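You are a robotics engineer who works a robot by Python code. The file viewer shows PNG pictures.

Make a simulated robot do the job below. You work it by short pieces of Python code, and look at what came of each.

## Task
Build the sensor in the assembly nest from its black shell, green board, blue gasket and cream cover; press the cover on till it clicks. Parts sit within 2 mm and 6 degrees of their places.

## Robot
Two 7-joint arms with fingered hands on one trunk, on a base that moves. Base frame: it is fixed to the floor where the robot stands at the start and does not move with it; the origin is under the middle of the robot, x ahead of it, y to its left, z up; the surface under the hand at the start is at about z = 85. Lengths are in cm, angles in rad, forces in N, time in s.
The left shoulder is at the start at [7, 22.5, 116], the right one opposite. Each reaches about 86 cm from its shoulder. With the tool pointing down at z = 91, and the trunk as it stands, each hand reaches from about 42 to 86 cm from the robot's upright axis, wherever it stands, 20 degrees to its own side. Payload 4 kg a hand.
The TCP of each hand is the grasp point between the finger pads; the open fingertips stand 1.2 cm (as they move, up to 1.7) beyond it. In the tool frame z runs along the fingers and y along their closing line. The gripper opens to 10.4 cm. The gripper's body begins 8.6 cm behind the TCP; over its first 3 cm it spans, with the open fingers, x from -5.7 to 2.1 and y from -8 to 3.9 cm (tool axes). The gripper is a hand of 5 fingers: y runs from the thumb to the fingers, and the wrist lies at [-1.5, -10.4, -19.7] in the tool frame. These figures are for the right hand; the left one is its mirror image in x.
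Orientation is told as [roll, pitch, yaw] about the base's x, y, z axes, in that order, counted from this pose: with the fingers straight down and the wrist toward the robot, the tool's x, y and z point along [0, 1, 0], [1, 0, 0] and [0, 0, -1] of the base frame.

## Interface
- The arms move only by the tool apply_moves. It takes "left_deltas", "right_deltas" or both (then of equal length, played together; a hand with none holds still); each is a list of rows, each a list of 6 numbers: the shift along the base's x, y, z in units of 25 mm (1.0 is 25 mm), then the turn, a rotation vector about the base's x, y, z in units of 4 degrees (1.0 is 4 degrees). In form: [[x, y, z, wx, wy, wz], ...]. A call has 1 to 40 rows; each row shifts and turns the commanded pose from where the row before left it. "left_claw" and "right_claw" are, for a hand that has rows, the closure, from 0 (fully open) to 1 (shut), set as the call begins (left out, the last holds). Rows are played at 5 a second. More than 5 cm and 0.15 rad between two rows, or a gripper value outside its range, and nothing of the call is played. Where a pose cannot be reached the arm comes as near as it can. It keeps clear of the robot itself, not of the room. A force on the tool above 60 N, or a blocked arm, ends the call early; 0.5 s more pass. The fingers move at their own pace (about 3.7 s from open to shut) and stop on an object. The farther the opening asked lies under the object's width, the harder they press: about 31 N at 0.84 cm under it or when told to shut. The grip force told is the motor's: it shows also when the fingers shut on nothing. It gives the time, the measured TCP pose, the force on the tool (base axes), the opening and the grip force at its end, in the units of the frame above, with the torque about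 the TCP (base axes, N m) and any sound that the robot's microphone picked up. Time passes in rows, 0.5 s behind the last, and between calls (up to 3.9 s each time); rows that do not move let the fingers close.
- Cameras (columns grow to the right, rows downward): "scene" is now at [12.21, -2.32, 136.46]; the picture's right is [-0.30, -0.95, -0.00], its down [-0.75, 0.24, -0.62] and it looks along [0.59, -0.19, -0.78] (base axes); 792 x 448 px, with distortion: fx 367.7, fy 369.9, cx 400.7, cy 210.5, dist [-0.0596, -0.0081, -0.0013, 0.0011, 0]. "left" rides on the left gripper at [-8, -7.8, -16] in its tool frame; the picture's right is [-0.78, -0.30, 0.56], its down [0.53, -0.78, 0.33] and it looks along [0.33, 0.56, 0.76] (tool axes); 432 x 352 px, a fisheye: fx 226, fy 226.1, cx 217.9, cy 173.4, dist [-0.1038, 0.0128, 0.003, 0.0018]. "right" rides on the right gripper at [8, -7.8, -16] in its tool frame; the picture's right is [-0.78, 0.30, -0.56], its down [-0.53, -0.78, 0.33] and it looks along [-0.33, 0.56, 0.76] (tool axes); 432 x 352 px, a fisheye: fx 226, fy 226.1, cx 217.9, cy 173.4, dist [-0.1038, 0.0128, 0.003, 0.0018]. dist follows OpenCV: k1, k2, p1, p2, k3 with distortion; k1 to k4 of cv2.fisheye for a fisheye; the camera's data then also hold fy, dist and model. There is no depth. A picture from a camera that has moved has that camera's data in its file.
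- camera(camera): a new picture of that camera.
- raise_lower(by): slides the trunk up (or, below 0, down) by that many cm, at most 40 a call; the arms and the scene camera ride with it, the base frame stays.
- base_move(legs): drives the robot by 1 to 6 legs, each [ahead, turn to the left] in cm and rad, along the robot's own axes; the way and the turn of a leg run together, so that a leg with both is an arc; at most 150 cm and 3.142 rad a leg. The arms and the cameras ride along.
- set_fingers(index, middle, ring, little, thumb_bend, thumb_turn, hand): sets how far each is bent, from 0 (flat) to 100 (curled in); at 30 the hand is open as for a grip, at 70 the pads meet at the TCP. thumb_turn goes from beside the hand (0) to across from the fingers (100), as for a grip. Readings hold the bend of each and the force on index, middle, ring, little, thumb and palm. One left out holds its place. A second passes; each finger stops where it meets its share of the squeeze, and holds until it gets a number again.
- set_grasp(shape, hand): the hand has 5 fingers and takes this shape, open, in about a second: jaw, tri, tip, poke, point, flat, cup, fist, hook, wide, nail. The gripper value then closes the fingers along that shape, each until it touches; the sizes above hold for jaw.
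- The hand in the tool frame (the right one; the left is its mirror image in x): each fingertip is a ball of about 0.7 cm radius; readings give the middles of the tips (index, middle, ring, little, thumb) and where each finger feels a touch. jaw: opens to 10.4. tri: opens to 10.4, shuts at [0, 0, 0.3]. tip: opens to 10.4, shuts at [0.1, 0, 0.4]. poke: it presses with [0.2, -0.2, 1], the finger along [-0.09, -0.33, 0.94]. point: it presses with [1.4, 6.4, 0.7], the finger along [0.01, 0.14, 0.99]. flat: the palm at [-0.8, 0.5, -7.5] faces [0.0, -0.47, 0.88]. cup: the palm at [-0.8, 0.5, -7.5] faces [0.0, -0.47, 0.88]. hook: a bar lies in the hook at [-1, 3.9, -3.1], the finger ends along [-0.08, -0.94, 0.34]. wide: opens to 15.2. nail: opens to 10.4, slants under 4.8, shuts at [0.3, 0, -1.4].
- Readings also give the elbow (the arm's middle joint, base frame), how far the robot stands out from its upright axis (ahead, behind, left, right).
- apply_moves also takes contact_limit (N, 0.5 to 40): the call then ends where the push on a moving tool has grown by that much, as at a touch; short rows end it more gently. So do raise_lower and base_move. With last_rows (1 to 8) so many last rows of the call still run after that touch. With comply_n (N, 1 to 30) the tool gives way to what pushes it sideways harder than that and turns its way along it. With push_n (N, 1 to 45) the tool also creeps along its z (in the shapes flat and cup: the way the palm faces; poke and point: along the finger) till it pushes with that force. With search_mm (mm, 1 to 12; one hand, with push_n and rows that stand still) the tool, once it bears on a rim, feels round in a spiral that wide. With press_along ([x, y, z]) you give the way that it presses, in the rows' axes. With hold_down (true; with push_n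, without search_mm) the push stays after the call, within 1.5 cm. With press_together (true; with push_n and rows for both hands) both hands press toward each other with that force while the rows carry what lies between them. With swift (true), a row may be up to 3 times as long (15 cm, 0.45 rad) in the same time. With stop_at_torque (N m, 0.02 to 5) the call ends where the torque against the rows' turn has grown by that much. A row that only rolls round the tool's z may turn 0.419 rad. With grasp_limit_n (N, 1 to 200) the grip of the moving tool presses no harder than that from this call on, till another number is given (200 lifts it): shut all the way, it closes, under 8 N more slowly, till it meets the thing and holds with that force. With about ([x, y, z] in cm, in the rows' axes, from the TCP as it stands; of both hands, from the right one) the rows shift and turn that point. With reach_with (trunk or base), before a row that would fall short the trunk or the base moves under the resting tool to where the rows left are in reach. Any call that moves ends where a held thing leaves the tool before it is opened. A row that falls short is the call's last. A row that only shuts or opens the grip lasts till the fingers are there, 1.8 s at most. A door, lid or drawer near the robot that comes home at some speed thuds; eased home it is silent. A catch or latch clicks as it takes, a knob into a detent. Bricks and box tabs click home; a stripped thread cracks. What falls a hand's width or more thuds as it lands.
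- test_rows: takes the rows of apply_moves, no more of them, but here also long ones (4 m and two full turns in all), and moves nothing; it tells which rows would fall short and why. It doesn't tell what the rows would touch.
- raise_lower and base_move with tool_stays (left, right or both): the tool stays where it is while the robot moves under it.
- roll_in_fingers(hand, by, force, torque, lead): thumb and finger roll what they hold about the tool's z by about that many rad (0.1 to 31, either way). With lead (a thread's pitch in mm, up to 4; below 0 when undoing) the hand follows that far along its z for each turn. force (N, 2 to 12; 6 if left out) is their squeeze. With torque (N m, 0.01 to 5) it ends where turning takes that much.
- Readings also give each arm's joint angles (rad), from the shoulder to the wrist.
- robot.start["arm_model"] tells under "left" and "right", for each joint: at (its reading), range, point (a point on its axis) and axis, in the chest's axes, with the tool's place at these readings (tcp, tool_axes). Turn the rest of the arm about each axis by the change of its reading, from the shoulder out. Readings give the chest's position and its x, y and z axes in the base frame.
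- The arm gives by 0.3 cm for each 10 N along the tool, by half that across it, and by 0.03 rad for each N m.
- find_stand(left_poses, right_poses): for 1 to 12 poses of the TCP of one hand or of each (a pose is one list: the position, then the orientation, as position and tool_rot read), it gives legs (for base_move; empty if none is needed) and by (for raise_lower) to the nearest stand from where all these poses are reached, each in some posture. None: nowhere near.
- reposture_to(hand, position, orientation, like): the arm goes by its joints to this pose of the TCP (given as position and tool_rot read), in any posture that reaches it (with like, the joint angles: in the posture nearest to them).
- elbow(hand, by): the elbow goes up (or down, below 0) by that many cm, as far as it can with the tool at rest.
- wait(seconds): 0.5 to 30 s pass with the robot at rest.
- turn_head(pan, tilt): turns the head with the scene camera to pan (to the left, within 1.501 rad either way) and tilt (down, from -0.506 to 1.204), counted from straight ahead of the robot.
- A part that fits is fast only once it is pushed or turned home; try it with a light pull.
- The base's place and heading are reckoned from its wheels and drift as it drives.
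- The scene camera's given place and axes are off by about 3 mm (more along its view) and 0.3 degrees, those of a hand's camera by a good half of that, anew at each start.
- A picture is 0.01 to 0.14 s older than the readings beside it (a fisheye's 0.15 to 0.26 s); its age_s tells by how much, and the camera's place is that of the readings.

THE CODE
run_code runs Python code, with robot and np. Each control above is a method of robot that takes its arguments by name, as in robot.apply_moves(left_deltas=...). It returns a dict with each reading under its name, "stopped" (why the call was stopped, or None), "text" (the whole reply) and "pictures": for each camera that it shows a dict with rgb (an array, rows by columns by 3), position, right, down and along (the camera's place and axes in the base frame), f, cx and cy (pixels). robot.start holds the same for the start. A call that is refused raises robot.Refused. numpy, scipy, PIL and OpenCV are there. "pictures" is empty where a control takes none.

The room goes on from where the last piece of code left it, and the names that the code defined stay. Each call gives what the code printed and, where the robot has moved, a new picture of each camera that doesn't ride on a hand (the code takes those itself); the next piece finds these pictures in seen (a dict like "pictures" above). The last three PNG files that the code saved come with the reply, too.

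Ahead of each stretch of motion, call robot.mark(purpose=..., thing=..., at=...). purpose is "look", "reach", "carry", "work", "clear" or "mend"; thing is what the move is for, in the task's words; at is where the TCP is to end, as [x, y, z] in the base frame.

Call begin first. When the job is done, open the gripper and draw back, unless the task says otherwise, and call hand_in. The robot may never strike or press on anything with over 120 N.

Request:
begin()

```text
The code runs in /workdir/runs/start0.
time: 0.0
left_position: [61.03, -1.49, 108.11]
left_tool_rot: [0.001, 0.002, 0.0]
left_ft_force: [-0.3, -0.8, -0.4]
left_torque: [0.0, 0.03, -0.01]
left_gripper_width: 10.35
left_gripper_force: 0.0
left_shape: jaw
left_bend: [30.0, 30.0, 30.0, 30.0, 30.0, 97.0]
left_finger forces: [0.1, 0.1, 0.0, 0.1, 0.0, 0.0]
left_fingertips: [[-0.55, 5.86, 0.28], [1.15, 5.94, 0.44], [2.77, 5.99, -0.04], [4.36, 5.76, -1.92], [0.04, -5.87, 0.18]]
left_joint angles: [1.375, 0.079, -0.902, 1.456, 0.621, -1.855, 0.927]
left_elbow: [39.46, 23.58, 110.69]
right_position: [40.52, -43.95, 107.73]
right_tool_rot: [0.001, 0.002, 0.001]
right_ft_force: [0.0, 0.3, 0.0]
right_torque: [-0.02, -0.01, 0.03]
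right_gripper_width: 10.36
right_gripper_force: 0.0
right_shape: jaw
right_bend: [30.0, 30.0, 30.0, 30.0, 30.0, 97.0]
right_finger forces: [0.1, 0.0, 0.0, 0.0, 0.1, 0.0]
right_fingertips: [[0.54, 5.86, 0.33], [-1.08, 5.92, 0.41], [-2.8, 5.88, 0.06], [-4.28, 5.66, -1.91], [-0.03, -5.88, 0.16]]
right_joint angles: [0.625, 2.065, -0.522, 2.131, 1.778, -0.878, 0.354]
right_elbow: [-0.41, -52.18, 128.95]
trunk travel left (down, up): [-65.5, 28.5]
robot x, y, heading: [0.08, 0.09, 0.003]
stands out: [68.7, 27.0, 30.8, 59.4]
chest position: [0.06, 0.01, 115.93]
chest axes: [[1.0, 0.0, -0.0002], [0.0, 1.0, 0.0002], [0.0002, -0.0002, 1.0]]
head pan, tilt: [-0.309, 0.901]
at 0 s; pictures: scene
```

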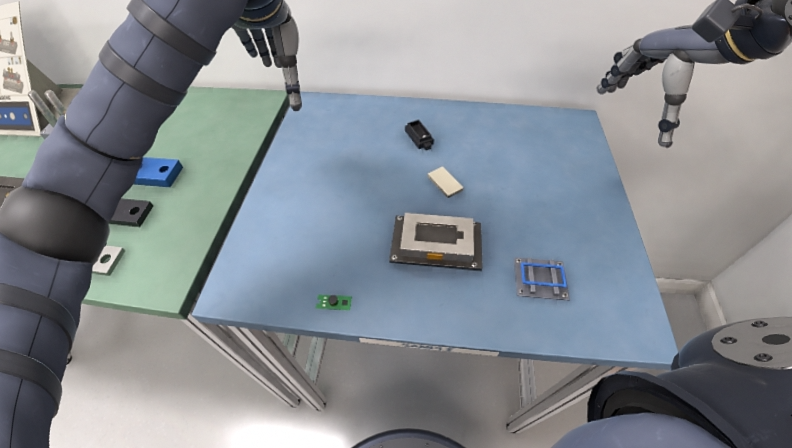

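```python
from PIL import Image
import cv2
print(robot.start.keys())
print(robot.start['arm_model'])
p=robot.camera(camera='scene')['pictures']['scene']
print({k:v for k,v in p.items() if k!='rgb'})
im=Image.fromarray(p['rgb']); im.crop((290,100,600,330)).resize((1550,1150),Image.LANCZOS).save('s.png')
for h in ['left','right']:
    q=robot.camera(camera=h)['pictures'][h]
    print({k:v for k,v in q.items() if k!='rgb'})
    Image.fromarray(q['rgb']).resize((1296,1056),Image.LANCZOS).save(h+'.png')
```

```text
dict_keys(['stopped', 'text', 'time', 'left_position', 'left_tool_rot', 'left_ft_force', 'left_torque', 'left_gripper_width', 'left_gripper_force', 'left_shape', 'left_bend', 'left_finger forces', 'left_fingertips', 'left_joint angles', 'left_elbow', 'right_position', 'right_tool_rot', 'right_ft_force', 'right_torque', 'right_gripper_width', 'right_gripper_force', 'right_shape', 'right_bend', 'right_finger forces', 'right_fingertips', 'right_joint angles', 'right_elbow', 'trunk travel left (down, up)', 'robot x, y, heading', 'stands out', 'chest position', 'chest axes', 'head pan, tilt', 'pictures', 'arm_model'])
{'left': {'at': [1.37514, 0.07837, -0.90216, 1.45508, 0.62186, -1.85441, 0.92747], 'range': [[-1.15192, 2.96706], [-0.40143, 2.56563], [-2.56563, 2.56563], [0.03491, 2.51327], [-2.86234, 2.86234], [-2.00713, 2.00713], [-3.00197, 3.00197]], 'point': [[6.98, 15.52, 0.0], [6.98, 22.52, 0.0], [16.66, 23.3, -1.91], [39.61, 23.54, -5.2], [44.42, 16.26, -0.06], [50.58, 0.07, 11.95], [53.89, 0.08, 7.56]], 'axis': [[0.0, -1.0, 0.0002], [0.1943, 0.0002, 0.9809], [-0.9779, -0.0783, 0.1937], [-0.1048, -0.6182, -0.779], [-0.2924, 0.7678, -0.57], [-0.6389, -0.6004, -0.481], [-0.6013, -0.0003, 0.799]], 'slides': [False, False, False, False, False, False, False], 'tcp':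 [61.01, -1.42, -7.78], 'tool_axes': [[-0.0006, 1.0, -0.0001], [1.0, 0.0006, -0.0007], [-0.0007, -0.0001, -1.0]]}, 'right': {'at': [0.62535, 2.06525, -0.52255, 2.13105, 1.77919, -0.87738, 0.35517], 'range': [[-1.15192, 2.96706], [-0.40143, 2.56563], [-2.56563, 2.56563], [0.03491, 2.51327], [-2.86234, 2.86234], [-2.00713, 2.00713], [-3.00197, 3.00197]], 'point': [[6.98, -15.48, 0.01], [6.98, -22.48, 0.01], [4.23, -31.19, 3.82], [-0.27, -52.0, 13.01], [9.81, -51.09, 13.07], [30.06, -45.46, 11.46], [33.37, -45.46, 7.07]], 'axis': [[0.0, -1.0, 0.0002], [-0.8106, -0.0001, -0.5856], [-0.2778, -0.8802, 0.3848], [-0.0421, 0.4113, 0.9105], [0.9606, 0.2672, -0.0763], [0.2774, -0.9377, 0.2092], [0.602, -0.0001, -0.7985]], 'slides': [False, False, False, False, False, False, False], 'tcp': [40.51, -43.96, -8.26], 'tool_axes': [[0.0002, 1.0, 0.0001], [1.0, -0.0002, 0.0002], [0.0002, 0.0001, -1.0]]}}
{'position': array([ 12.21,  -2.32, 136.46]), 'right': array([-3.038e-01, -9.527e-01, -1.000e-04]), 'down': array([-0.7466,  0.2382, -0.6212]), 'along': array([ 0.5918, -0.1886, -0.7837]), 'f': 367.7, 'cx': 400.7, 'cy': 210.5, 'fy': 369.9, 'dist': array([-0.0596, -0.0081, -0.0013,  0.0011,  0.    ]), 'model': 'radial', 'age_s': 0.041}
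{'position': array([ 53.36,  -9.42, 124.19]), 'right': array([-0.2949, -0.7767, -0.5567]), 'down': array([-0.7783,  0.5332, -0.3316]), 'along': array([ 0.5543,  0.3354, -0.7617]), 'f': 226.0, 'cx': 217.9, 'cy': 173.4, 'fy': 226.1, 'dist': array([-0.1038,  0.0128,  0.003 ,  0.0018]), 'model': 'fisheye', 'age_s': 0.223}
{'position': array([ 32.88, -35.94, 123.54]), 'right': array([ 0.2953, -0.7762,  0.557 ]), 'down': array([-0.7769, -0.5345, -0.3329]), 'along': array([ 0.5561, -0.3344, -0.7608]), 'f': 226.0, 'cx': 217.9, 'cy': 173.4, 'fy': 226.1, 'dist': array([-0.1038,  0.0128,  0.003 ,  0.0018]), 'model': 'fisheye', 'age_s': 0.233}
at 0 s; pictures: s.png, left.png, right.png
```

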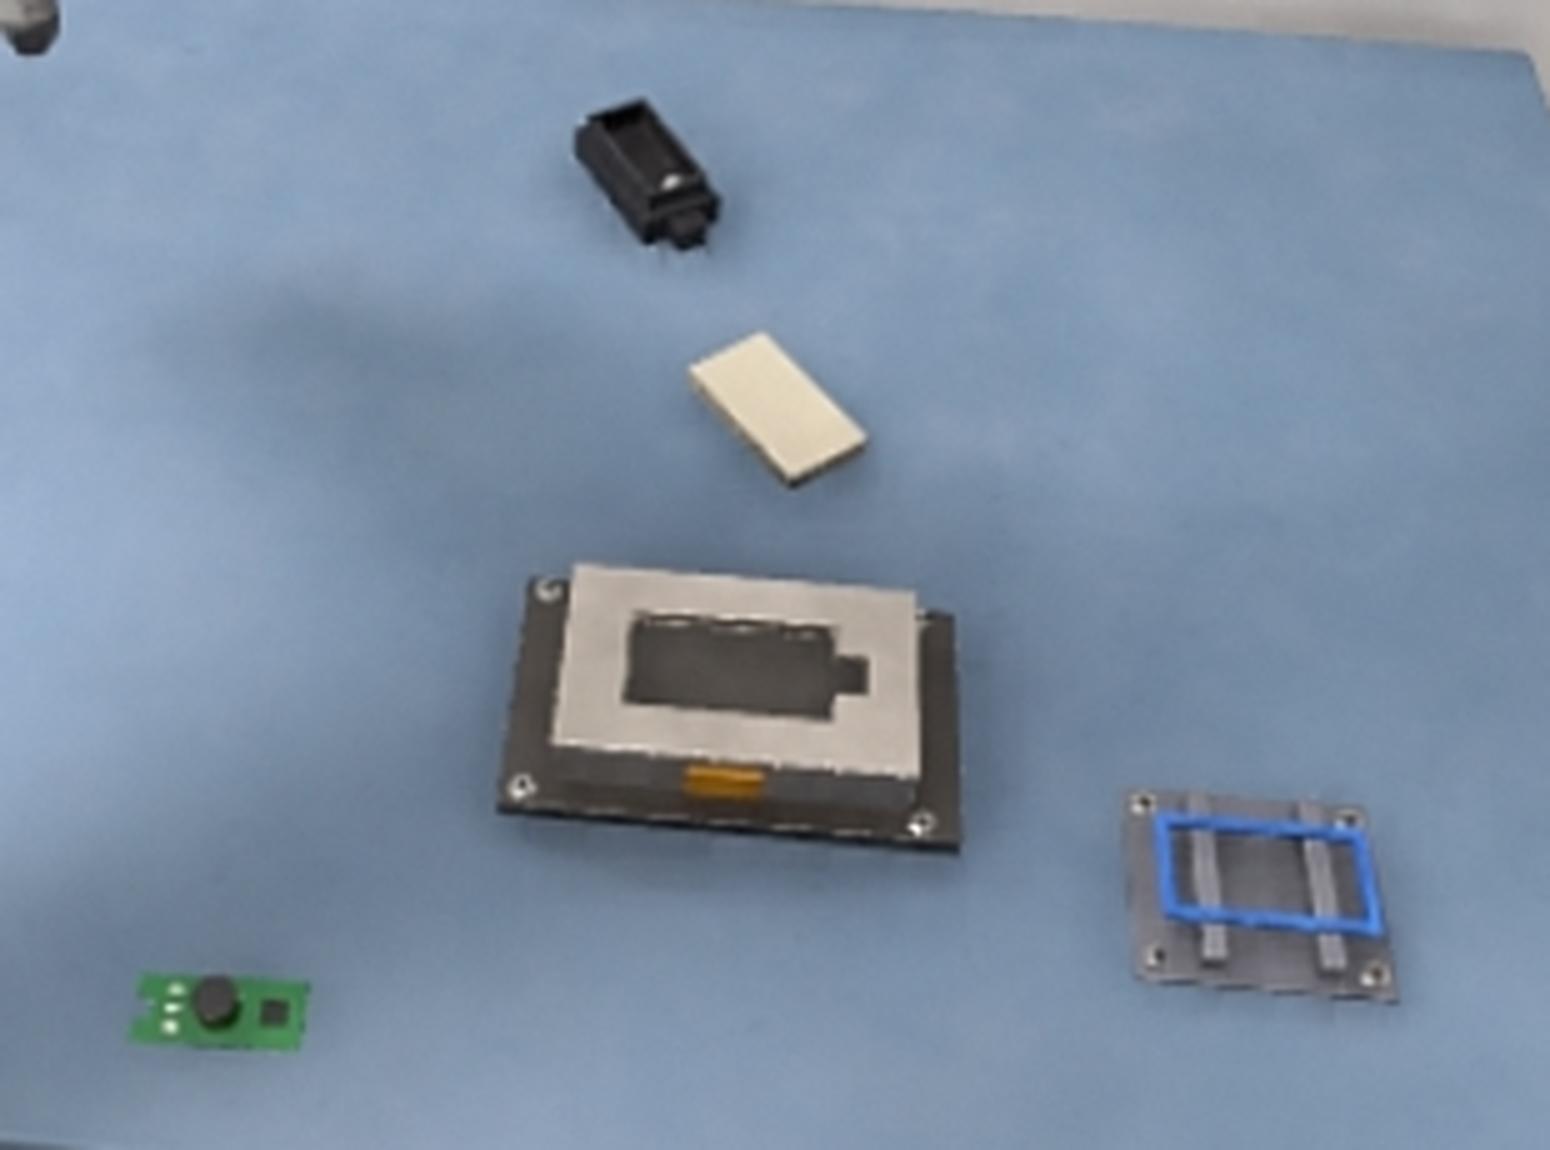

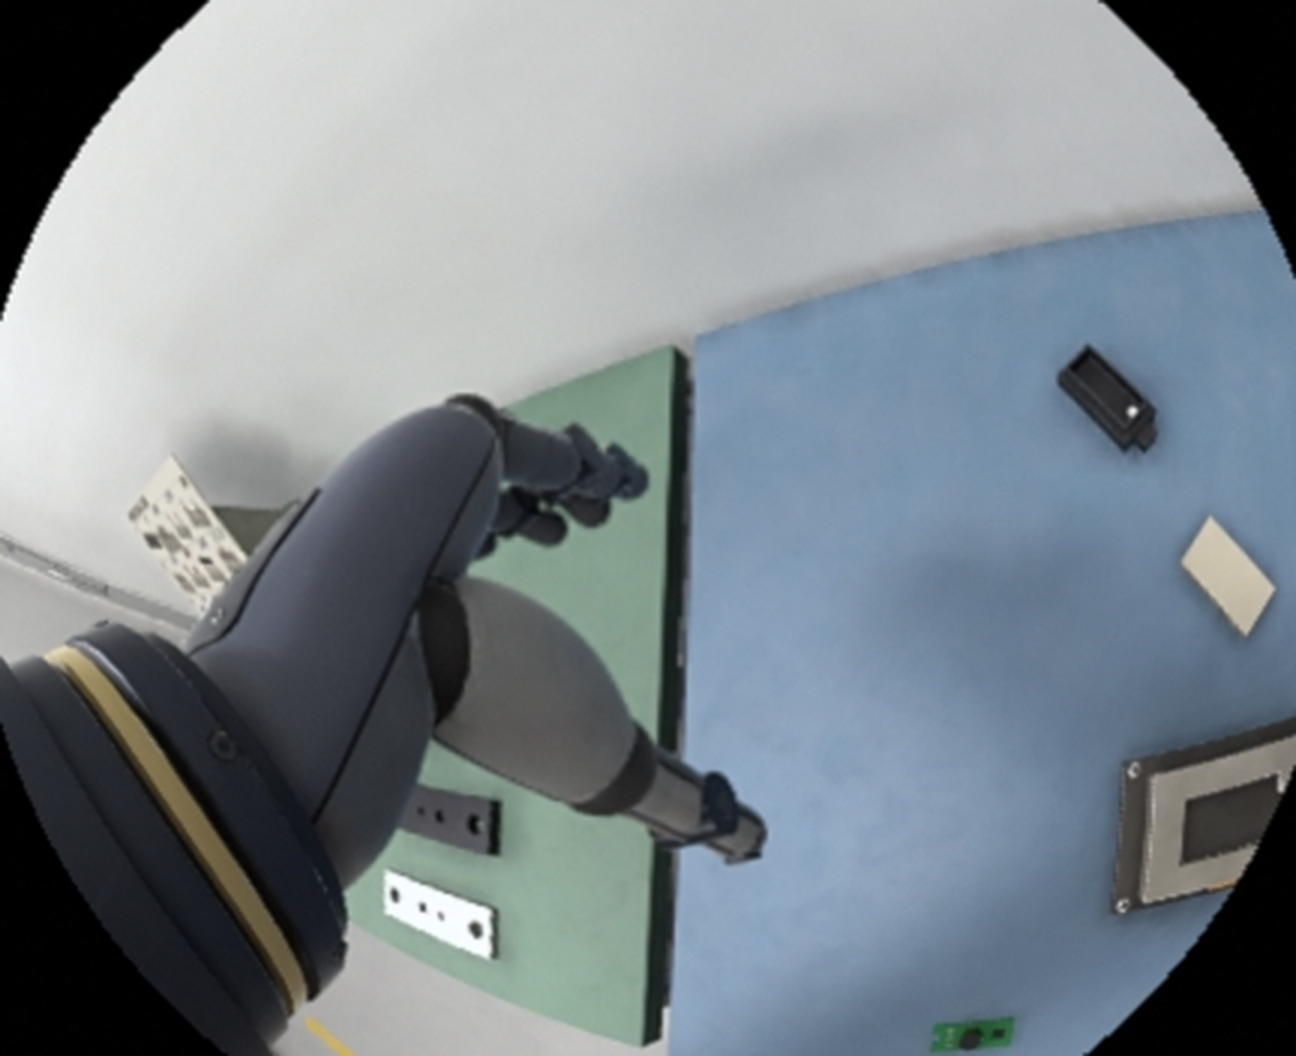

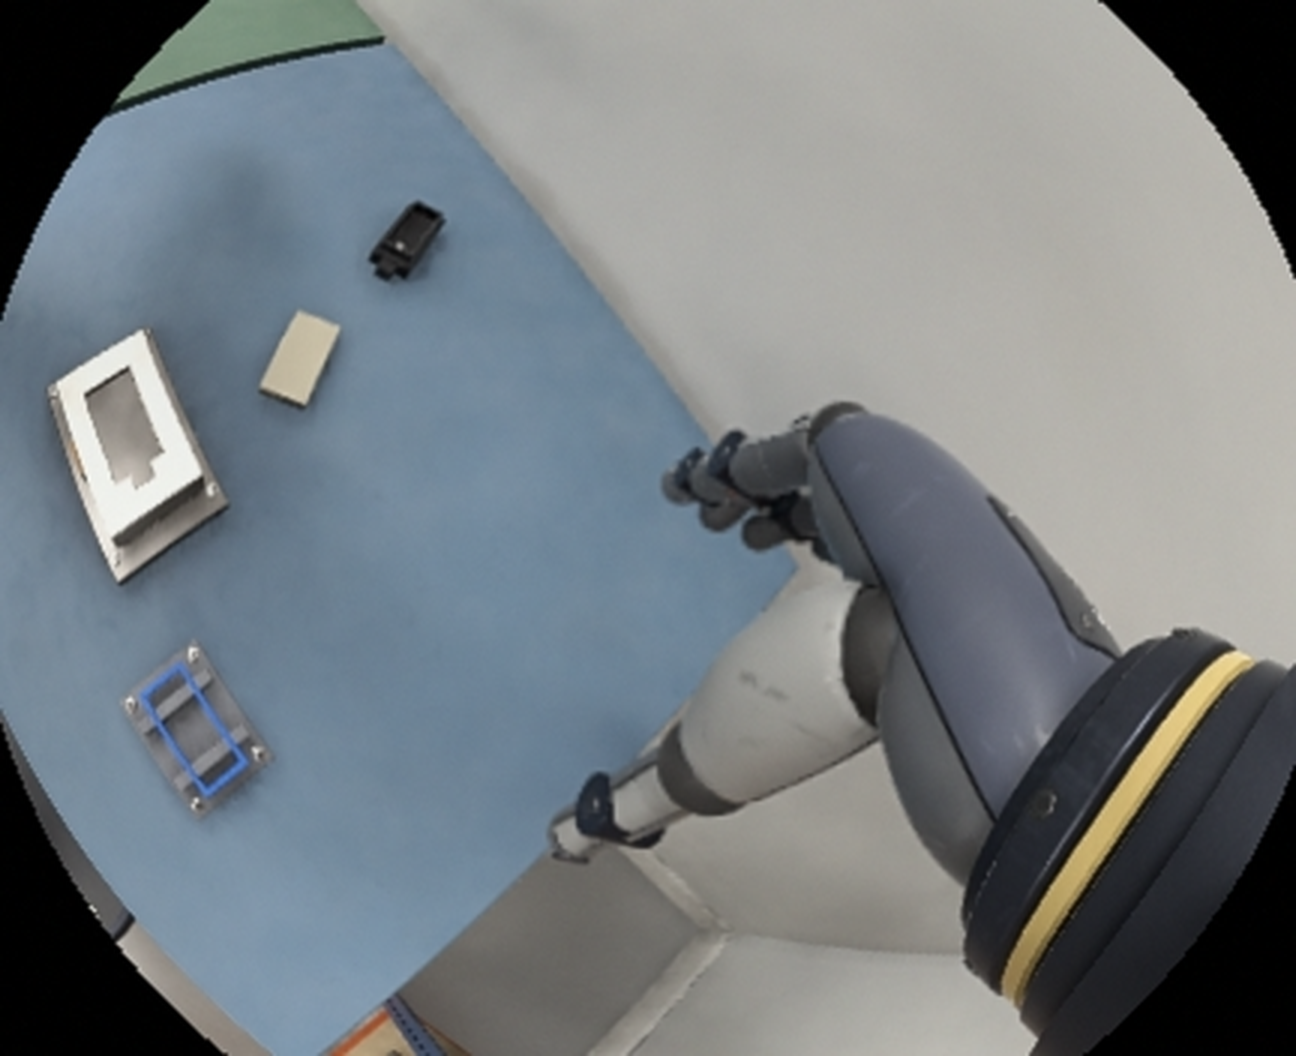

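```python
from scipy.spatial.transform import Rotation as Rot
from scipy.optimize import least_squares
from PIL import ImageDraw
def grab(c,n=6):
    ps=[robot.camera(camera=c)['pictures'][c] for i in range(n)]
    q=dict(ps[-1]); q['rgb']=np.mean([a['rgb'].astype(float) for a in ps],0); q['sd']=np.std([a['rgb'].astype(float) for a in ps],0).mean()
    return q
def Rc(q):
    M=np.array([q['right'],q['down'],q['along']],float).T
    u,s,vt=np.linalg.svd(M); return u@vt
def Kc(q): return np.array([[q['f'],0,q['cx']],[0,q['fy'],q['cy']],[0,0,1.]])
def proj(q,P):
    P=np.atleast_2d(np.array(P,float)); X=(P-q['position'])@Rc(q)
    if q['model']=='fisheye':
        r=np.hypot(X[:,0],X[:,1]); th=np.arctan2(r,X[:,2]); k=q['dist']
        td=th*(1+k[0]*th**2+k[1]*th**4+k[2]*th**6+k[3]*th**8)
        s=td/np.maximum(r,1e-9)
        return np.c_[q['f']*X[:,0]*s+q['cx'],q['fy']*X[:,1]*s+q['cy']]
    return cv2.projectPoints(X,np.zeros(3),np.zeros(3),Kc(q),np.array(q['dist'],float))[0][:,0]
def ray(q,uv):
    uv=np.array(uv,float).reshape(-1,1,2)
    if q['model']=='fisheye': n=cv2.fisheye.undistortPoints(uv,Kc(q),np.array(q['dist'],float))[:,0]
    else: n=cv2.undistortPoints(uv,Kc(q),np.array(q['dist'],float))[:,0]
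    d=np.c_[n,np.ones(len(n))]@Rc(q).T
    return d/np.linalg.norm(d,axis=1)[:,None]
def onz(q,uv,z):
    d=ray(q,uv); o=np.array(q['position']); return o+d*((z-o[2])/d[:,2])[:,None]
def tri(obs):
    A=np.zeros((3,3));b=np.zeros(3)
    for q,uv in obs:
        d=ray(q,uv)[0];M=np.eye(3)-np.outer(d,d);A+=M;b+=M@q['position']
    P=np.linalg.solve(A,b)
    return P,[np.round(proj(q,P)[0]-uv,1) for q,uv in obs]
def zoom(q,box,s,name=None,gam=1.0,pts=None,lines=None,step=10):
    a=(255*(np.clip(q['rgb'],0,255)/255.)**gam).astype(np.uint8)
    x0,y0,x1,y1=box
    im=Image.fromarray(a).crop(box).resize(((x1-x0)*s,(y1-y0)*s),Image.BICUBIC)
    d=ImageDraw.Draw(im)
    T=lambda u,v:((u-x0+.5)*s,(v-y0+.5)*s)
    for x in range((x0//step+1)*step,x1,step):
        X=T(x,0)[0]; d.line([X,0,X,8],fill='red'); d.text((X+2,8),str(x),fill='red')
    for y in range((y0//step+1)*step,y1,step):
        Y=T(0,y)[1]; d.line([0,Y,8,Y],fill='red'); d.text((10,Y-5),str(y),fill='red')
    if pts is not None:
        for u,v in pts:
            X,Y=T(u,v); d.ellipse([X-2,Y-2,X+2,Y+2],outline='red')
    if lines is not None:
        for L in lines:
            d.line([T(u,v) for u,v in L],fill=(255,60,60),width=1)
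    if name: im.save(name)
    return im
def mosaic(ims,name,cols=2):
    w=max(i.width for i in ims);h=max(i.height for i in ims)
    M=Image.new('RGB',(w*cols,h*((len(ims)+cols-1)//cols)))
    for k,i in enumerate(ims): M.paste(i,(k%cols*w,k//cols*h))
    M.save(name)
np.set_printoptions(precision=2,suppress=True,linewidth=150)
S0=grab('scene',10);L0=grab('left',10);R0=grab('right',10)
print(S0['sd'],L0['sd'],R0['sd'])
mosaic([zoom(S0,(395,112,445,157),15,gam=.55),zoom(L0,(345,110,395,155),15,gam=.55),zoom(R0,(110,58,160,103),15,gam=.55),zoom(S0,(310,280,360,325),15)],'a.png')
mosaic([zoom(S0,(385,200,490,280),8),zoom(R0,(5,100,90,200),8),zoom(S0,(505,250,580,310),11),zoom(R0,(30,208,100,278),11)],'b.png')
zoom(S0,(0,0,80,145),8,'c.png')
```

```text
0.711083949206511 4.571566752425493 3.326082940207358
at 0 s; pictures: a.png, b.png, c.png
```

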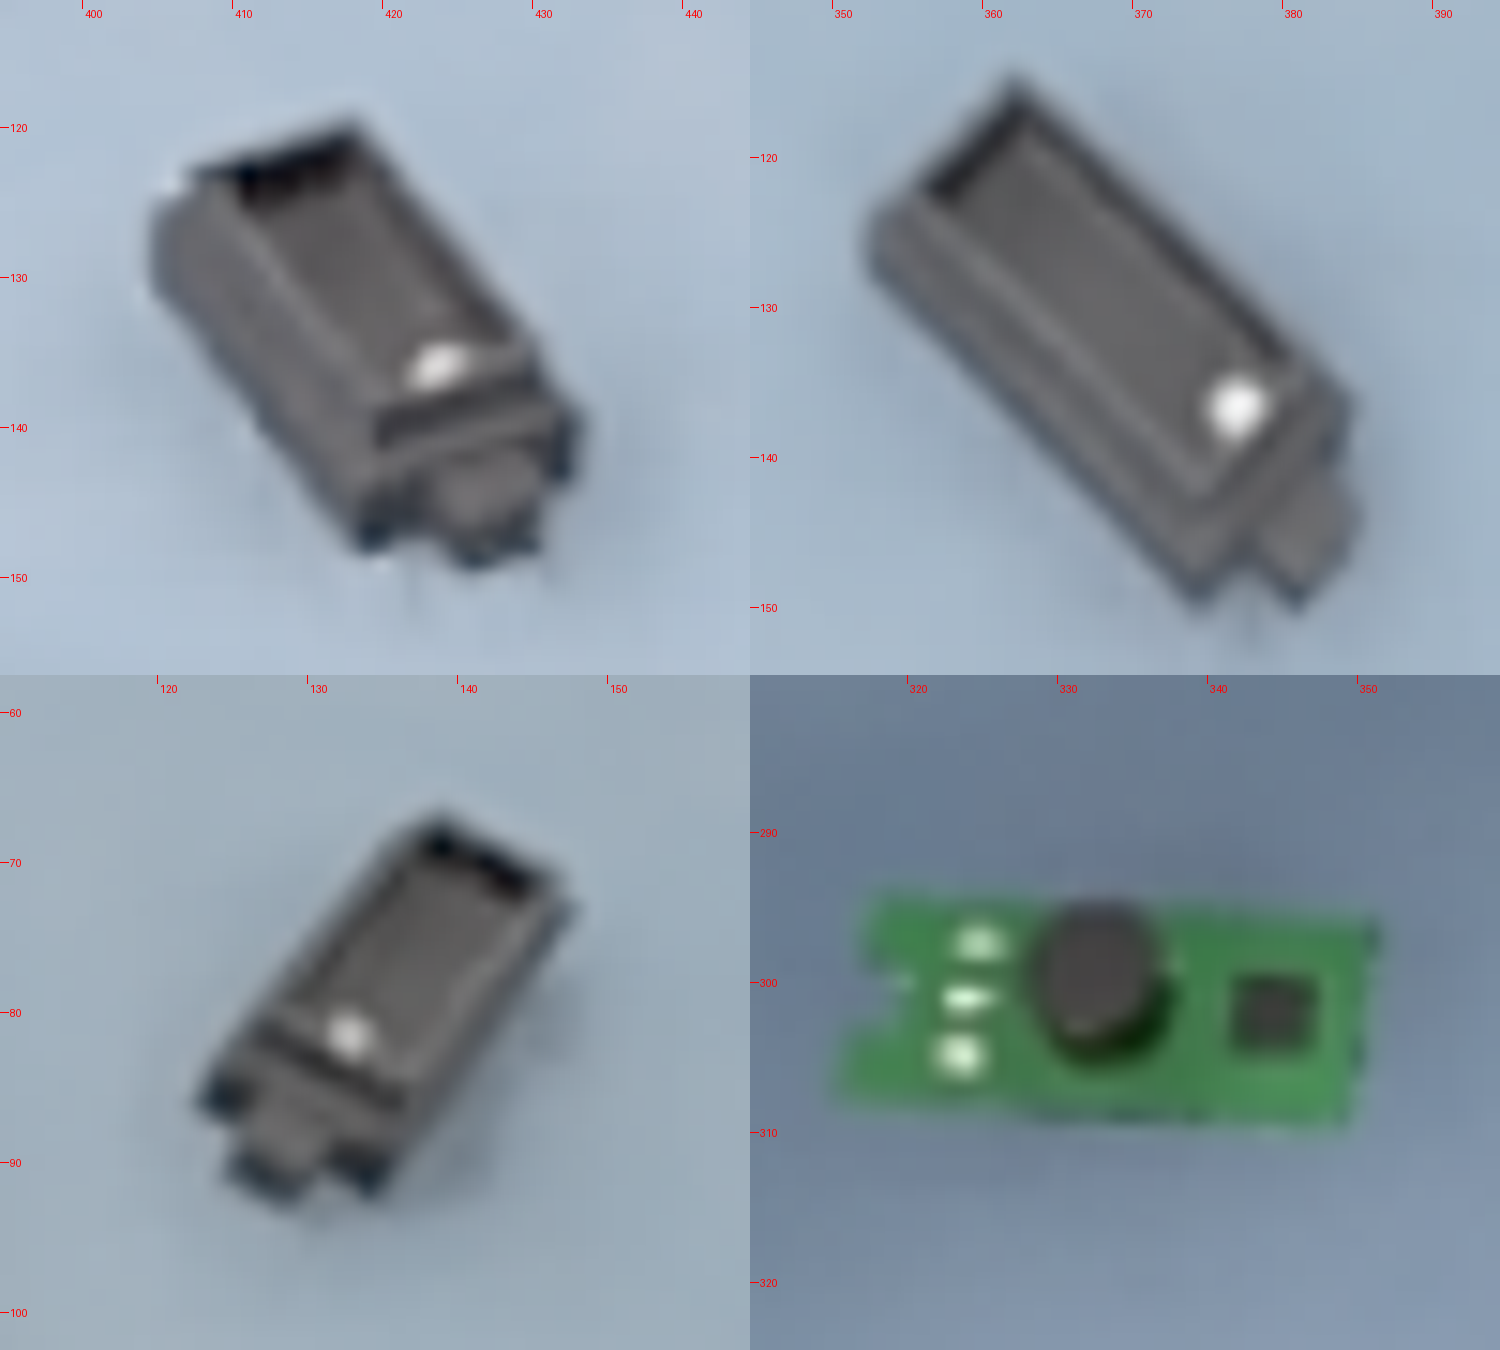

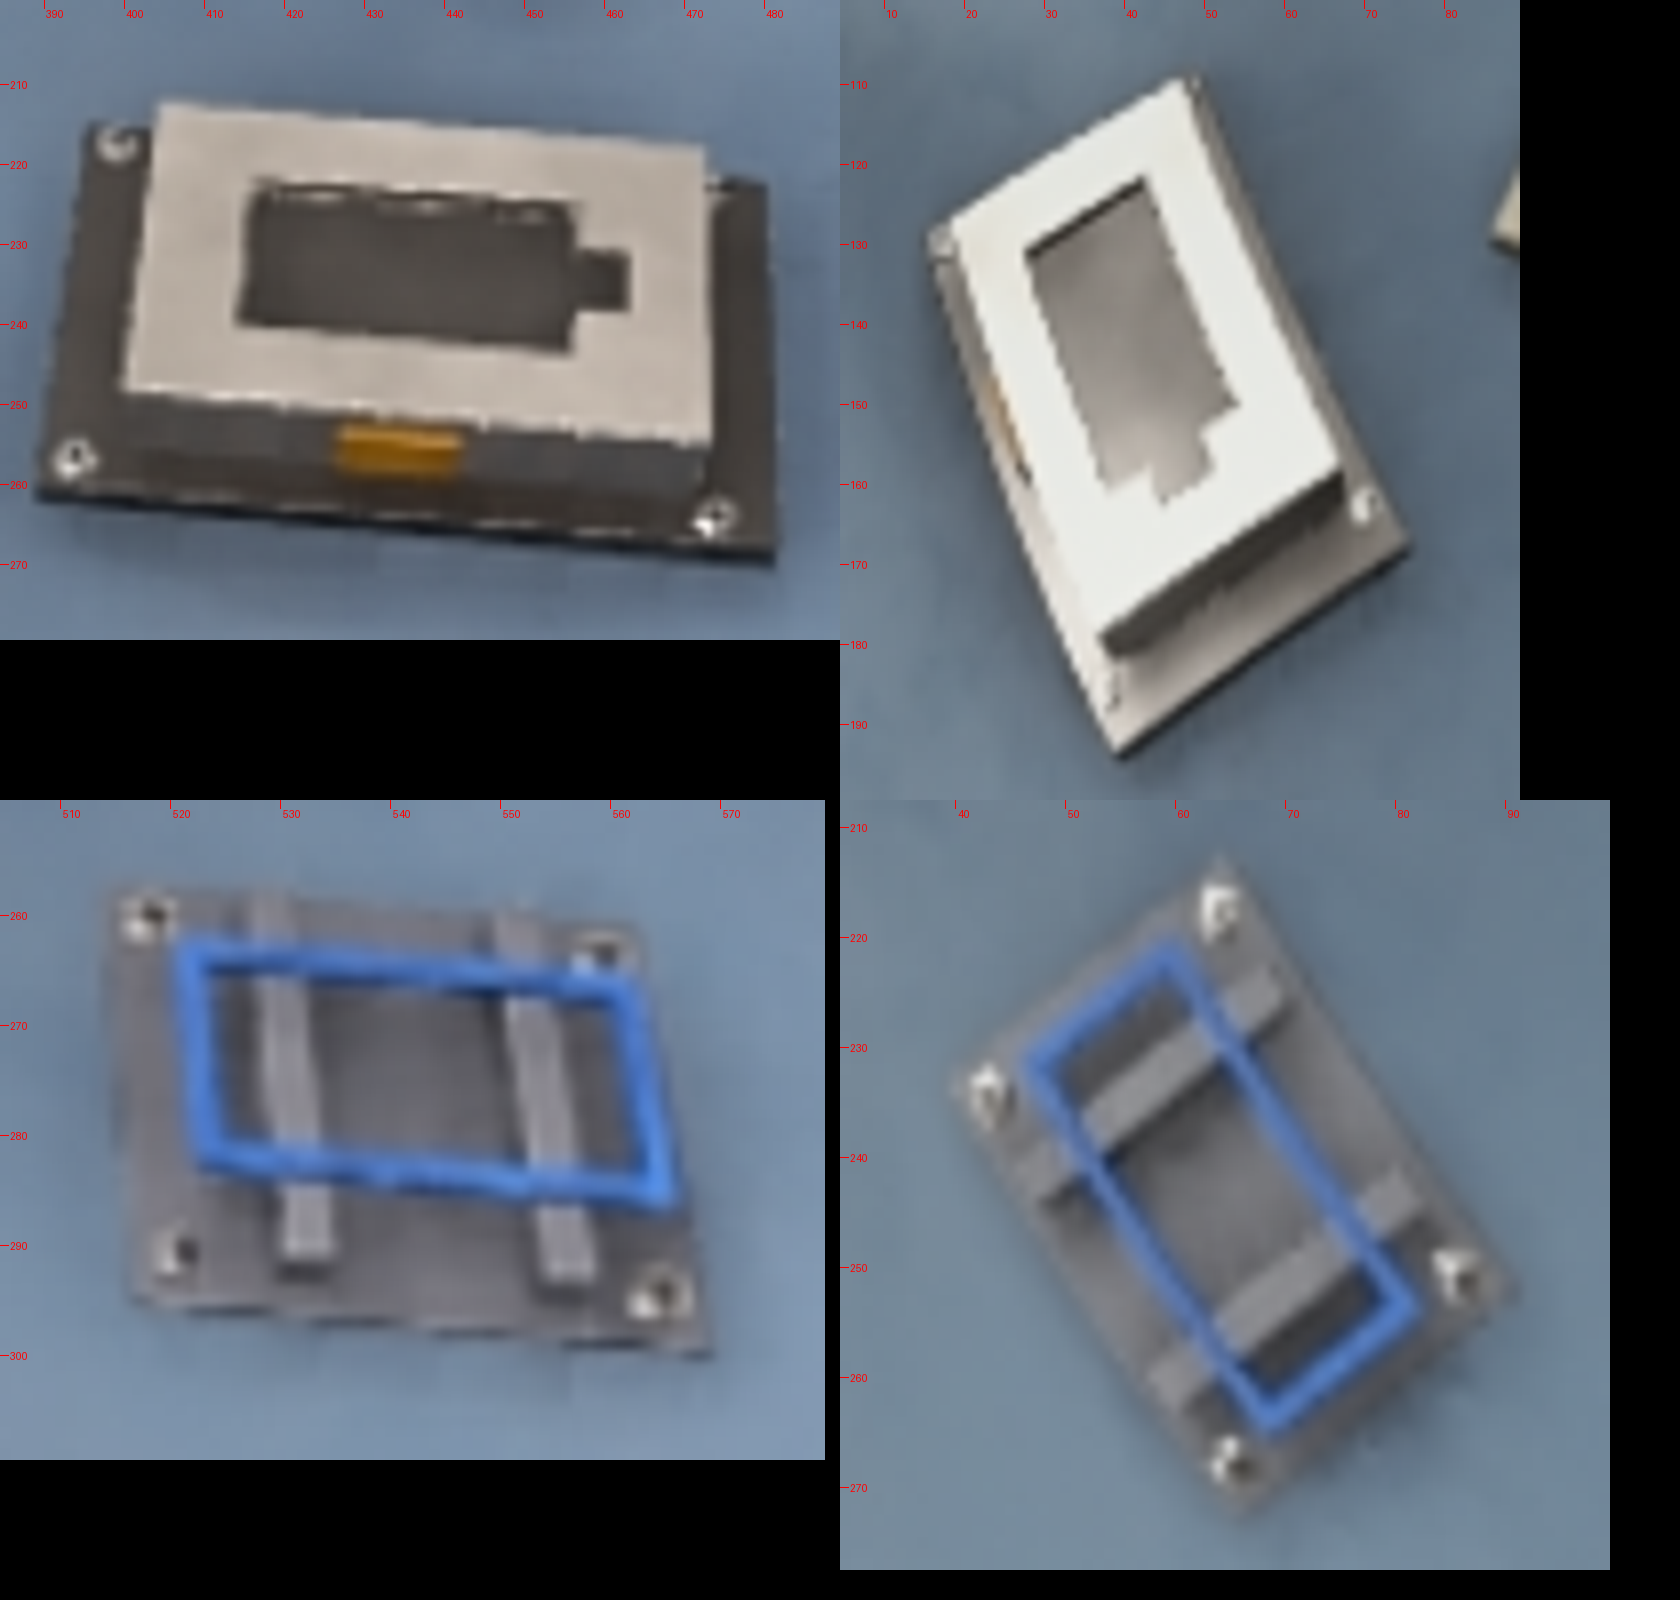

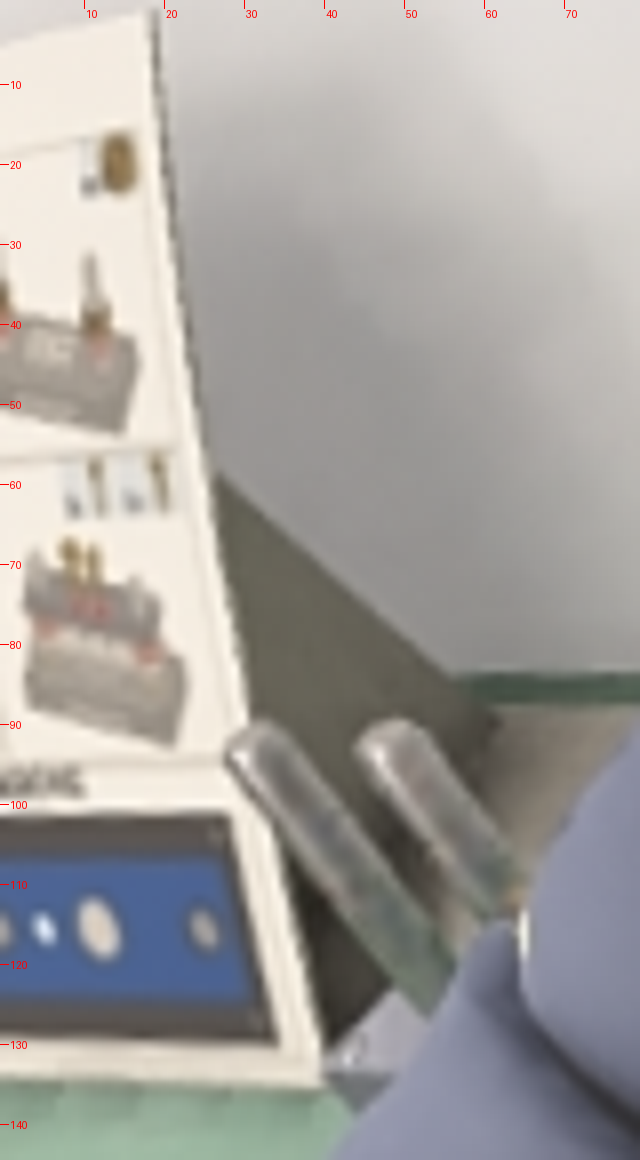

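```python
def T(name,obs):
    P,r=tri(obs); print(name,P,r); return P
post=T('post',[(S0,(423.7,135.8)),(L0,(377,136.6)),(R0,(132.8,81.5))])
nA=T('nest top far-left',[(S0,(404.3,212.2)),(R0,(47,109))])
nB=T('nest top far-right',[(S0,(472.5,217.8)),(R0,(67,158))])
nC=T('nest top near-right',[(S0,(473.3,254.7)),(R0,(36.5,179))])
nD=T('nest top near-left',[(S0,(399.8,248.2)),(R0,(18,127.3))])
pA=T('pocket far-left',[(S0,(416.3,221.6)),(R0,(42.6,121.2))])
pB=T('pocket far-right',[(S0,(456.3,224.8)),(R0,(54.5,150.2))])
pC=T('pocket near-right',[(S0,(455.8,243.6)),(R0,(37.7,161.2))])
pD=T('pocket near-left',[(S0,(414.2,240)),(R0,(27.4,131))])
gA=T('g',[(S0,(520.5,262)),(R0,(60,220))])
gB=T('g',[(S0,(562.3,265.8)),(R0,(82.6,254))])
gC=T('g',[(S0,(566.3,286.3)),(R0,(68.3,265.3))])
gD=T('g',[(S0,(522.3,282.8)),(R0,(45.8,231))])
mosaic([zoom(S0,(420,158,470,203),15),zoom(L0,(382,168,432,216),15),zoom(R0,(75,97,125,142),15),zoom(L0,(300,322,350,352),15)],'a.png')
zoom(L0,(360,230,432,315),12,'b.png')
zoom(S0,(350,325,510,365),9,'c.png')
```

```text
post [ 67.07 -24.84  86.87] [array([ 0.3, -1.1]), array([-0.4,  0.8]), array([-0.1,  0.6])]
nest top far-left [ 48.69 -14.49  87.74] [array([-0.6, -0.9]), array([-0.3,  0.9])]
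nest top far-right [ 43.95 -24.98  87.72] [array([-0.2, -0.2]), array([-0. ,  0.2])]
nest top near-right [ 37.43 -22.1   87.7 ] [array([-0.4, -0.5]), array([-0.1,  0.6])]
nest top near-left [ 42.04 -11.61  87.75] [array([-0.4, -0.6]), array([-0.2,  0.6])]
pocket far-left [ 46.19 -15.75  87.79] [array([-0.6, -1. ]), array([-0.3,  1. ])]
pocket far-right [ 43.62 -21.9   87.53] [array([-0.3, -0.4]), array([-0.1,  0.5])]
pocket near-right [ 40.04 -20.31  87.76] [array([-0.1, -0.1]), array([-0. ,  0.1])]
pocket near-left [ 42.79 -14.24  87.78] [array([-0.5, -0.7]), array([-0.2,  0.7])]
g [ 34.64 -29.34  86.12] [array([-0.3, -0.2]), array([0. , 0.3])]
g [ 31.95 -35.38  86.08] [array([-0.3, -0.2]), array([0. , 0.3])]
g [ 28.65 -33.88  86.2 ] [array([-0.6, -0.3]), array([0.1, 0.5])]
g [ 31.37 -27.83  86.05] [array([-0.5, -0.3]), array([0. , 0.5])]
at 0 s; pictures: a.png, b.png, c.png
```

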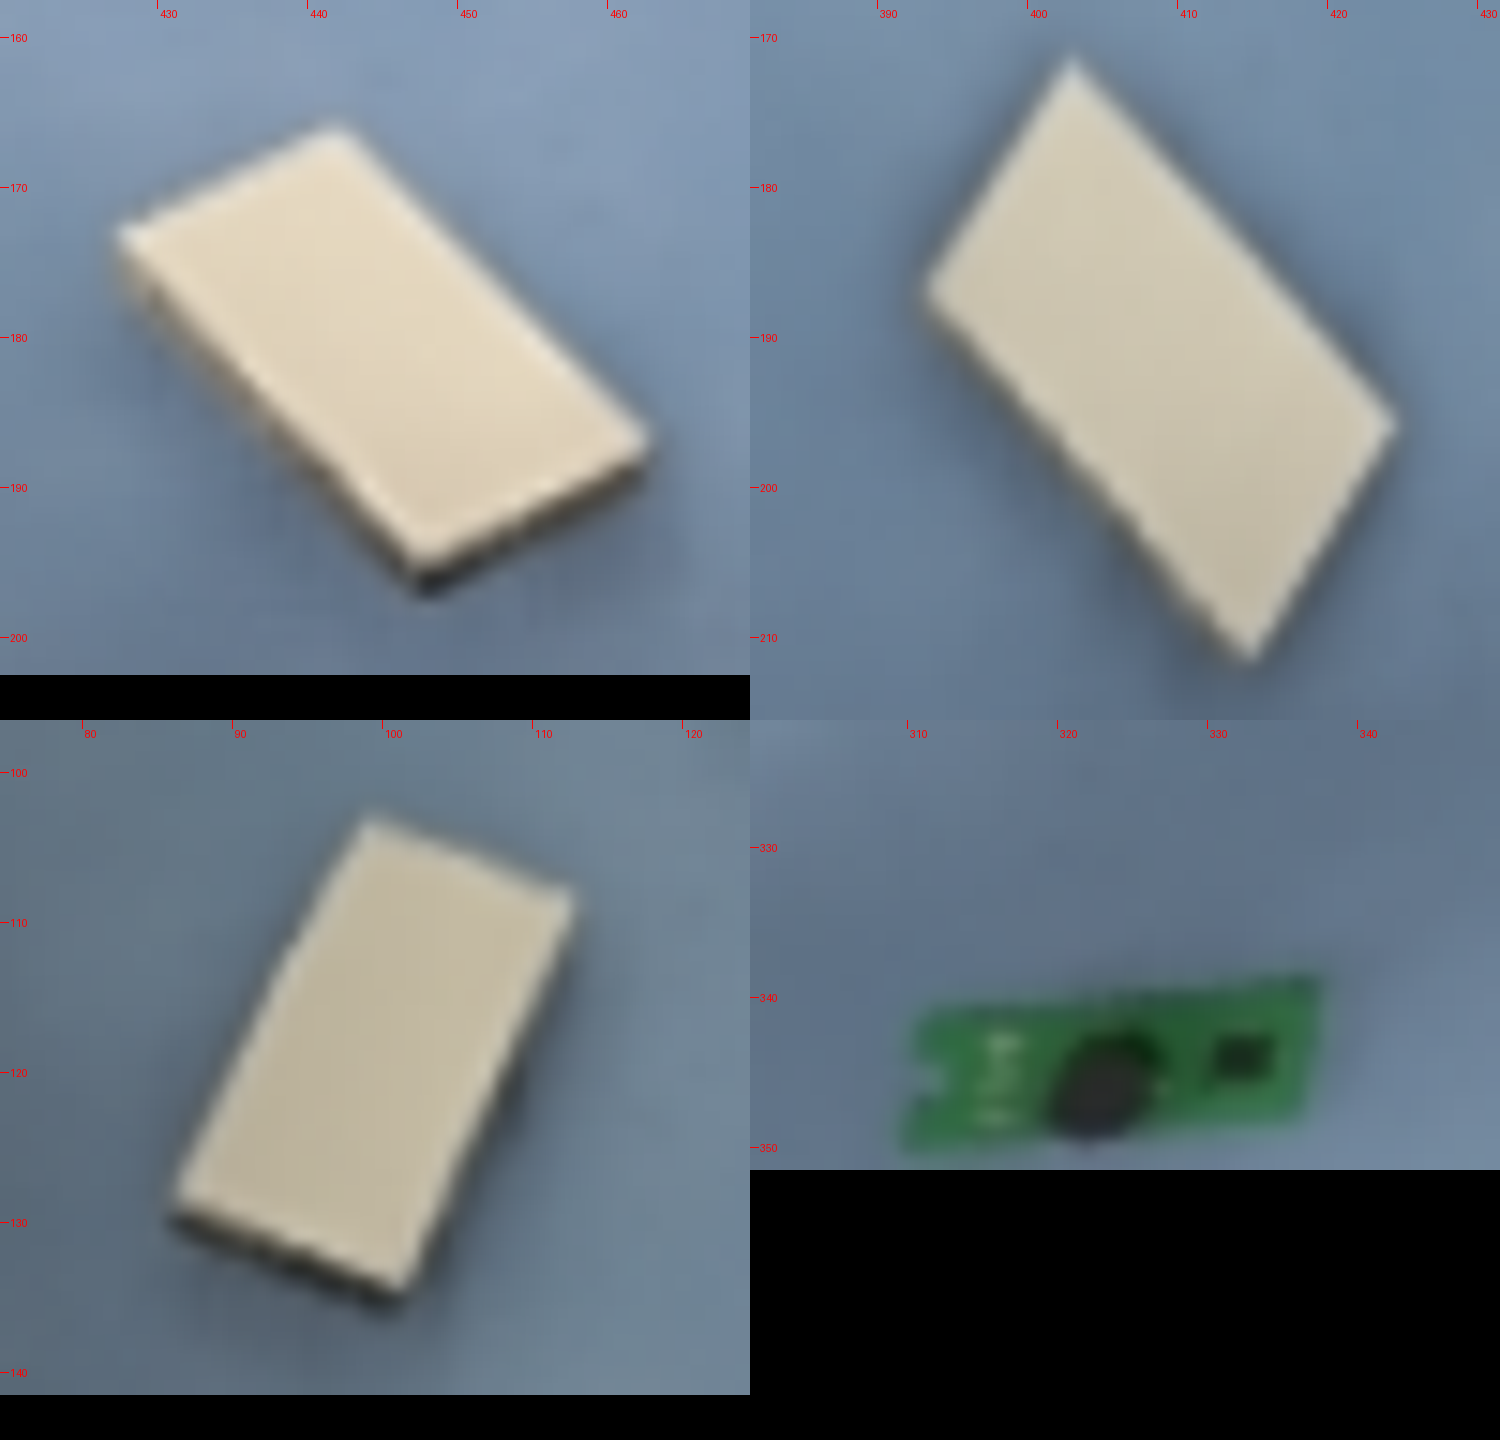

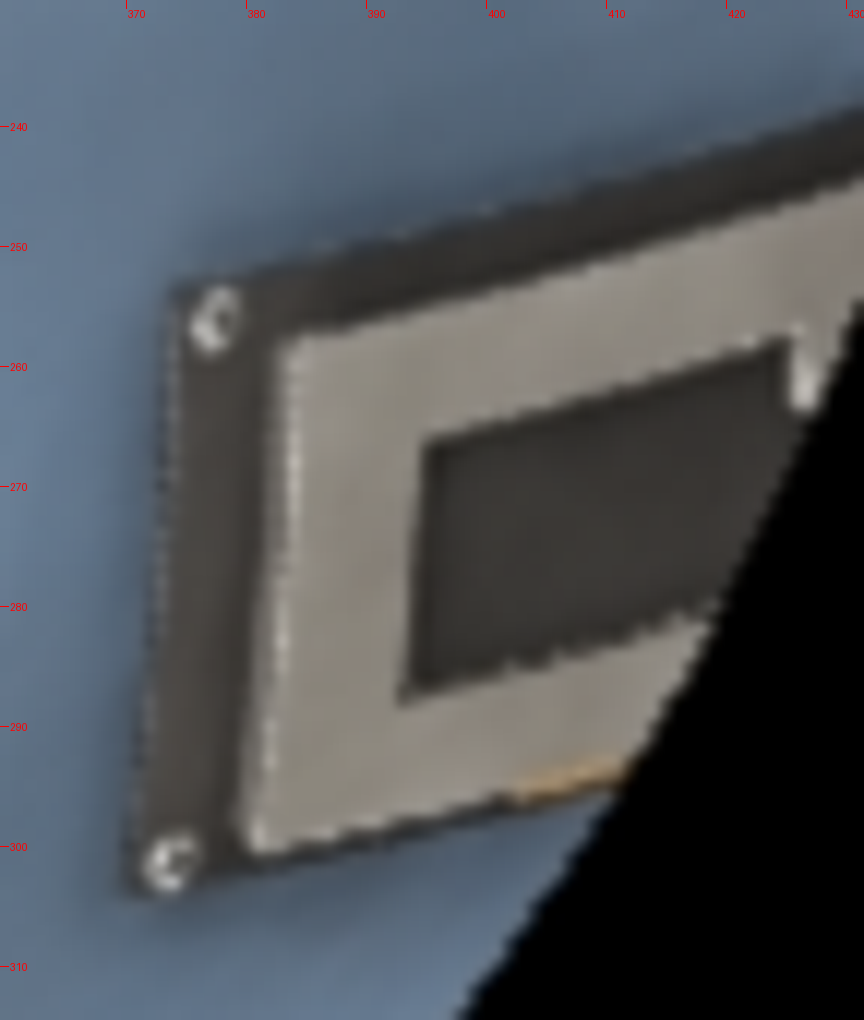

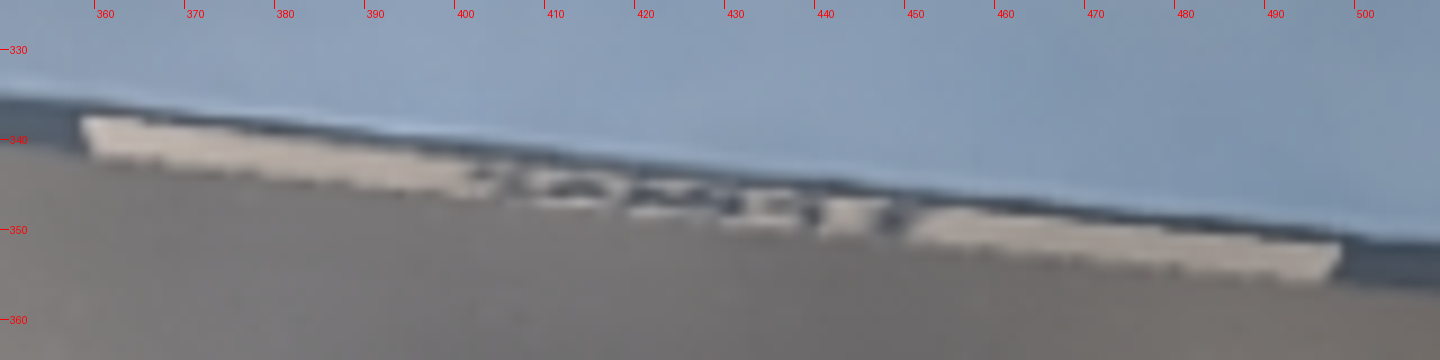

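```python
cA=T('c',[(S0,(442,165.3)),(L0,(403,170.8)),(R0,(99,102.6))])
cB=T('c',[(S0,(463.2,186.8)),(L0,(424.7,195.7)),(R0,(113.2,108))])
cC=T('c',[(S0,(447.8,195.3)),(L0,(415,212)),(R0,(101.4,135))])
cD=T('c',[(S0,(426.7,173)),(L0,(392.8,187)),(R0,(85.8,128.6))])
bA=T('b',[(S0,(317.6,294.2)),(L0,(311,340.5))])
bB=T('b',[(S0,(351.5,295.7)),(L0,(337.7,338.5))])
bC=T('b',[(S0,(349.6,309.7)),(L0,(336.3,348))])
bD=T('b',[(S0,(315,308)),(L0,(309.3,350.3))])
bK=T('bcap',[(S0,(332.5,299.2)),(L0,(322.8,347))])
T('nA',[(S0,(404.3,212.2)),(R0,(47,109)),(L0,(382.6,257.8))])
T('nD',[(S0,(399.8,248.2)),(R0,(18,127.3)),(L0,(380,301))])
T('pA',[(S0,(416.3,221.6)),(R0,(42.6,121.2)),(L0,(394.7,266))])
T('pD',[(S0,(414.2,240)),(R0,(27.4,131)),(L0,(393,288))])
s1=T('shell rim',[(S0,(418,119.3)),(L0,(362,114.5)),(R0,(146.5,71))])
s2=T('shell rim',[(S0,(430,135)),(L0,(382,134.5)),(R0,(137,85.5))])
s3=T('shell rim',[(S0,(419.3,139.5)),(L0,(374.5,143)),(R0,(126.7,80.5))])
s4=T('shell rim',[(S0,(407.3,122.8)),(L0,(355,122.8)),(R0,(137.5,66.7))])
def info(A,B,C,D):
    u=(B-A+C-D)/2; v=(A-D+B-C)/2
    print('ctr',(A+B+C+D)/4,'L',np.linalg.norm(u).round(2),'W',np.linalg.norm(v).round(2),'dirL',np.degrees(np.arctan2(u[1],u[0])).round(1),'dirW',np.degrees(np.arctan2(v[1],v[0])).round(1))
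for n,x in dict(nest=(nA,nB,nC,nD),pocket=(pA,pB,pC,pD),gask=(gA,gB,gC,gD),cover=(cA,cB,cC,cD),board=(bA,bB,bC,bD),rim=(s1,s2,s3,s4)).items():
    print(n,end=' ');info(*x)
print(onz(S0,[(194,314),(678,360),(596,110),(293,92)],85))
```

```text
c [ 57.21 -24.07  88.38] [array([-3.4, -3. ]), array([1.3, 9.2]), array([6., 0.])]
c [ 53.1  -26.51  88.85] [array([ -3.4, -13.9]), array([-0.1, -4.7]), array([-11.2,  13.8])]
c [ 52.63 -25.51  83.44] [array([4.6, 0.5]), array([-0.6, -8. ]), array([-7.6,  0.2])]
c [ 56.61 -22.58  83.75] [array([ 4. , 10.4]), array([2.8, 8. ]), array([  9.2, -14.6])]
b [39.68  2.39 84.71] [array([-0.6, -0. ]), array([ 0.5, -0.1])]
b [37.79 -2.49 84.92] [array([-0.8,  0. ]), array([ 0.6, -0.2])]
b [35.67 -1.72 84.94] [array([-0.8,  0. ]), array([ 0.6, -0.2])]
b [37.51  3.2  84.9 ] [array([-1., -0.]), array([ 0.8, -0.2])]
bcap [37.59  0.34 85.92] [array([-0.9,  0. ]), array([ 0.7, -0.2])]
nA [ 48.75 -14.42  87.64] [array([-1. , -0.8]), array([-0.3,  0.9]), array([ 0.4, -0.2])]
nD [ 41.99 -11.57  87.8 ] [array([-0.6, -0.5]), array([-0.4,  0.6]), array([ 0.3, -0.5])]
pA [ 46.14 -15.77  87.85] [array([-0.4, -1. ]), array([-0.4,  1. ]), array([-0.1, -0.1])]
pD [ 42.74 -14.26  87.87] [array([-0.2, -0.7]), array([-0.3,  0.8]), array([-0.1, -0.1])]
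shell rim [ 72.4  -25.36  87.01] [array([-0.2, -1.2]), array([-0. ,  1.2]), array([0.3, 0.5])]
shell rim [ 66.91 -26.22  86.73] [array([ 0.5, -0.6]), array([-0.5,  0.1]), array([-0.4,  0.4])]
shell rim [ 66.38 -23.56  86.79] [array([-0.1, -1.2]), array([-0.2,  0.9]), array([0. , 0.7])]
shell rim [ 71.86 -22.79  87.09] [array([-0.1, -1.1]), array([-0.1,  1.2]), array([0.2, 0.5])]
nest ctr [ 43.03 -18.29  87.73] L 11.49 W 7.19 dirL -114.0 dirW -23.6
pocket ctr [ 43.16 -18.05  87.71] L 6.67 W 3.81 dirL -113.5 dirW -24.0
gask ctr [ 31.65 -31.61  86.11] L 6.62 W 3.61 dirL -114.1 dirW -24.5
cover ctr [ 54.89 -24.67  86.11] L 4.86 W 5.2 dirL -146.5 dirW -66.7
board ctr [37.66  0.35 84.87] L 5.24 W 2.29 dirL -110.8 dirW -20.2
rim ctr [ 69.39 -24.48  86.91] L 5.56 W 2.67 dirL -171.6 dirW -78.5
[[ 41.73  20.76  85.  ]
 [ 13.7  -43.74  85.  ]
 [ 65.55 -67.21  85.  ]
 [ 93.82  -0.84  85.  ]]
at 0 s; pictures: none, as the robot has not moved
```

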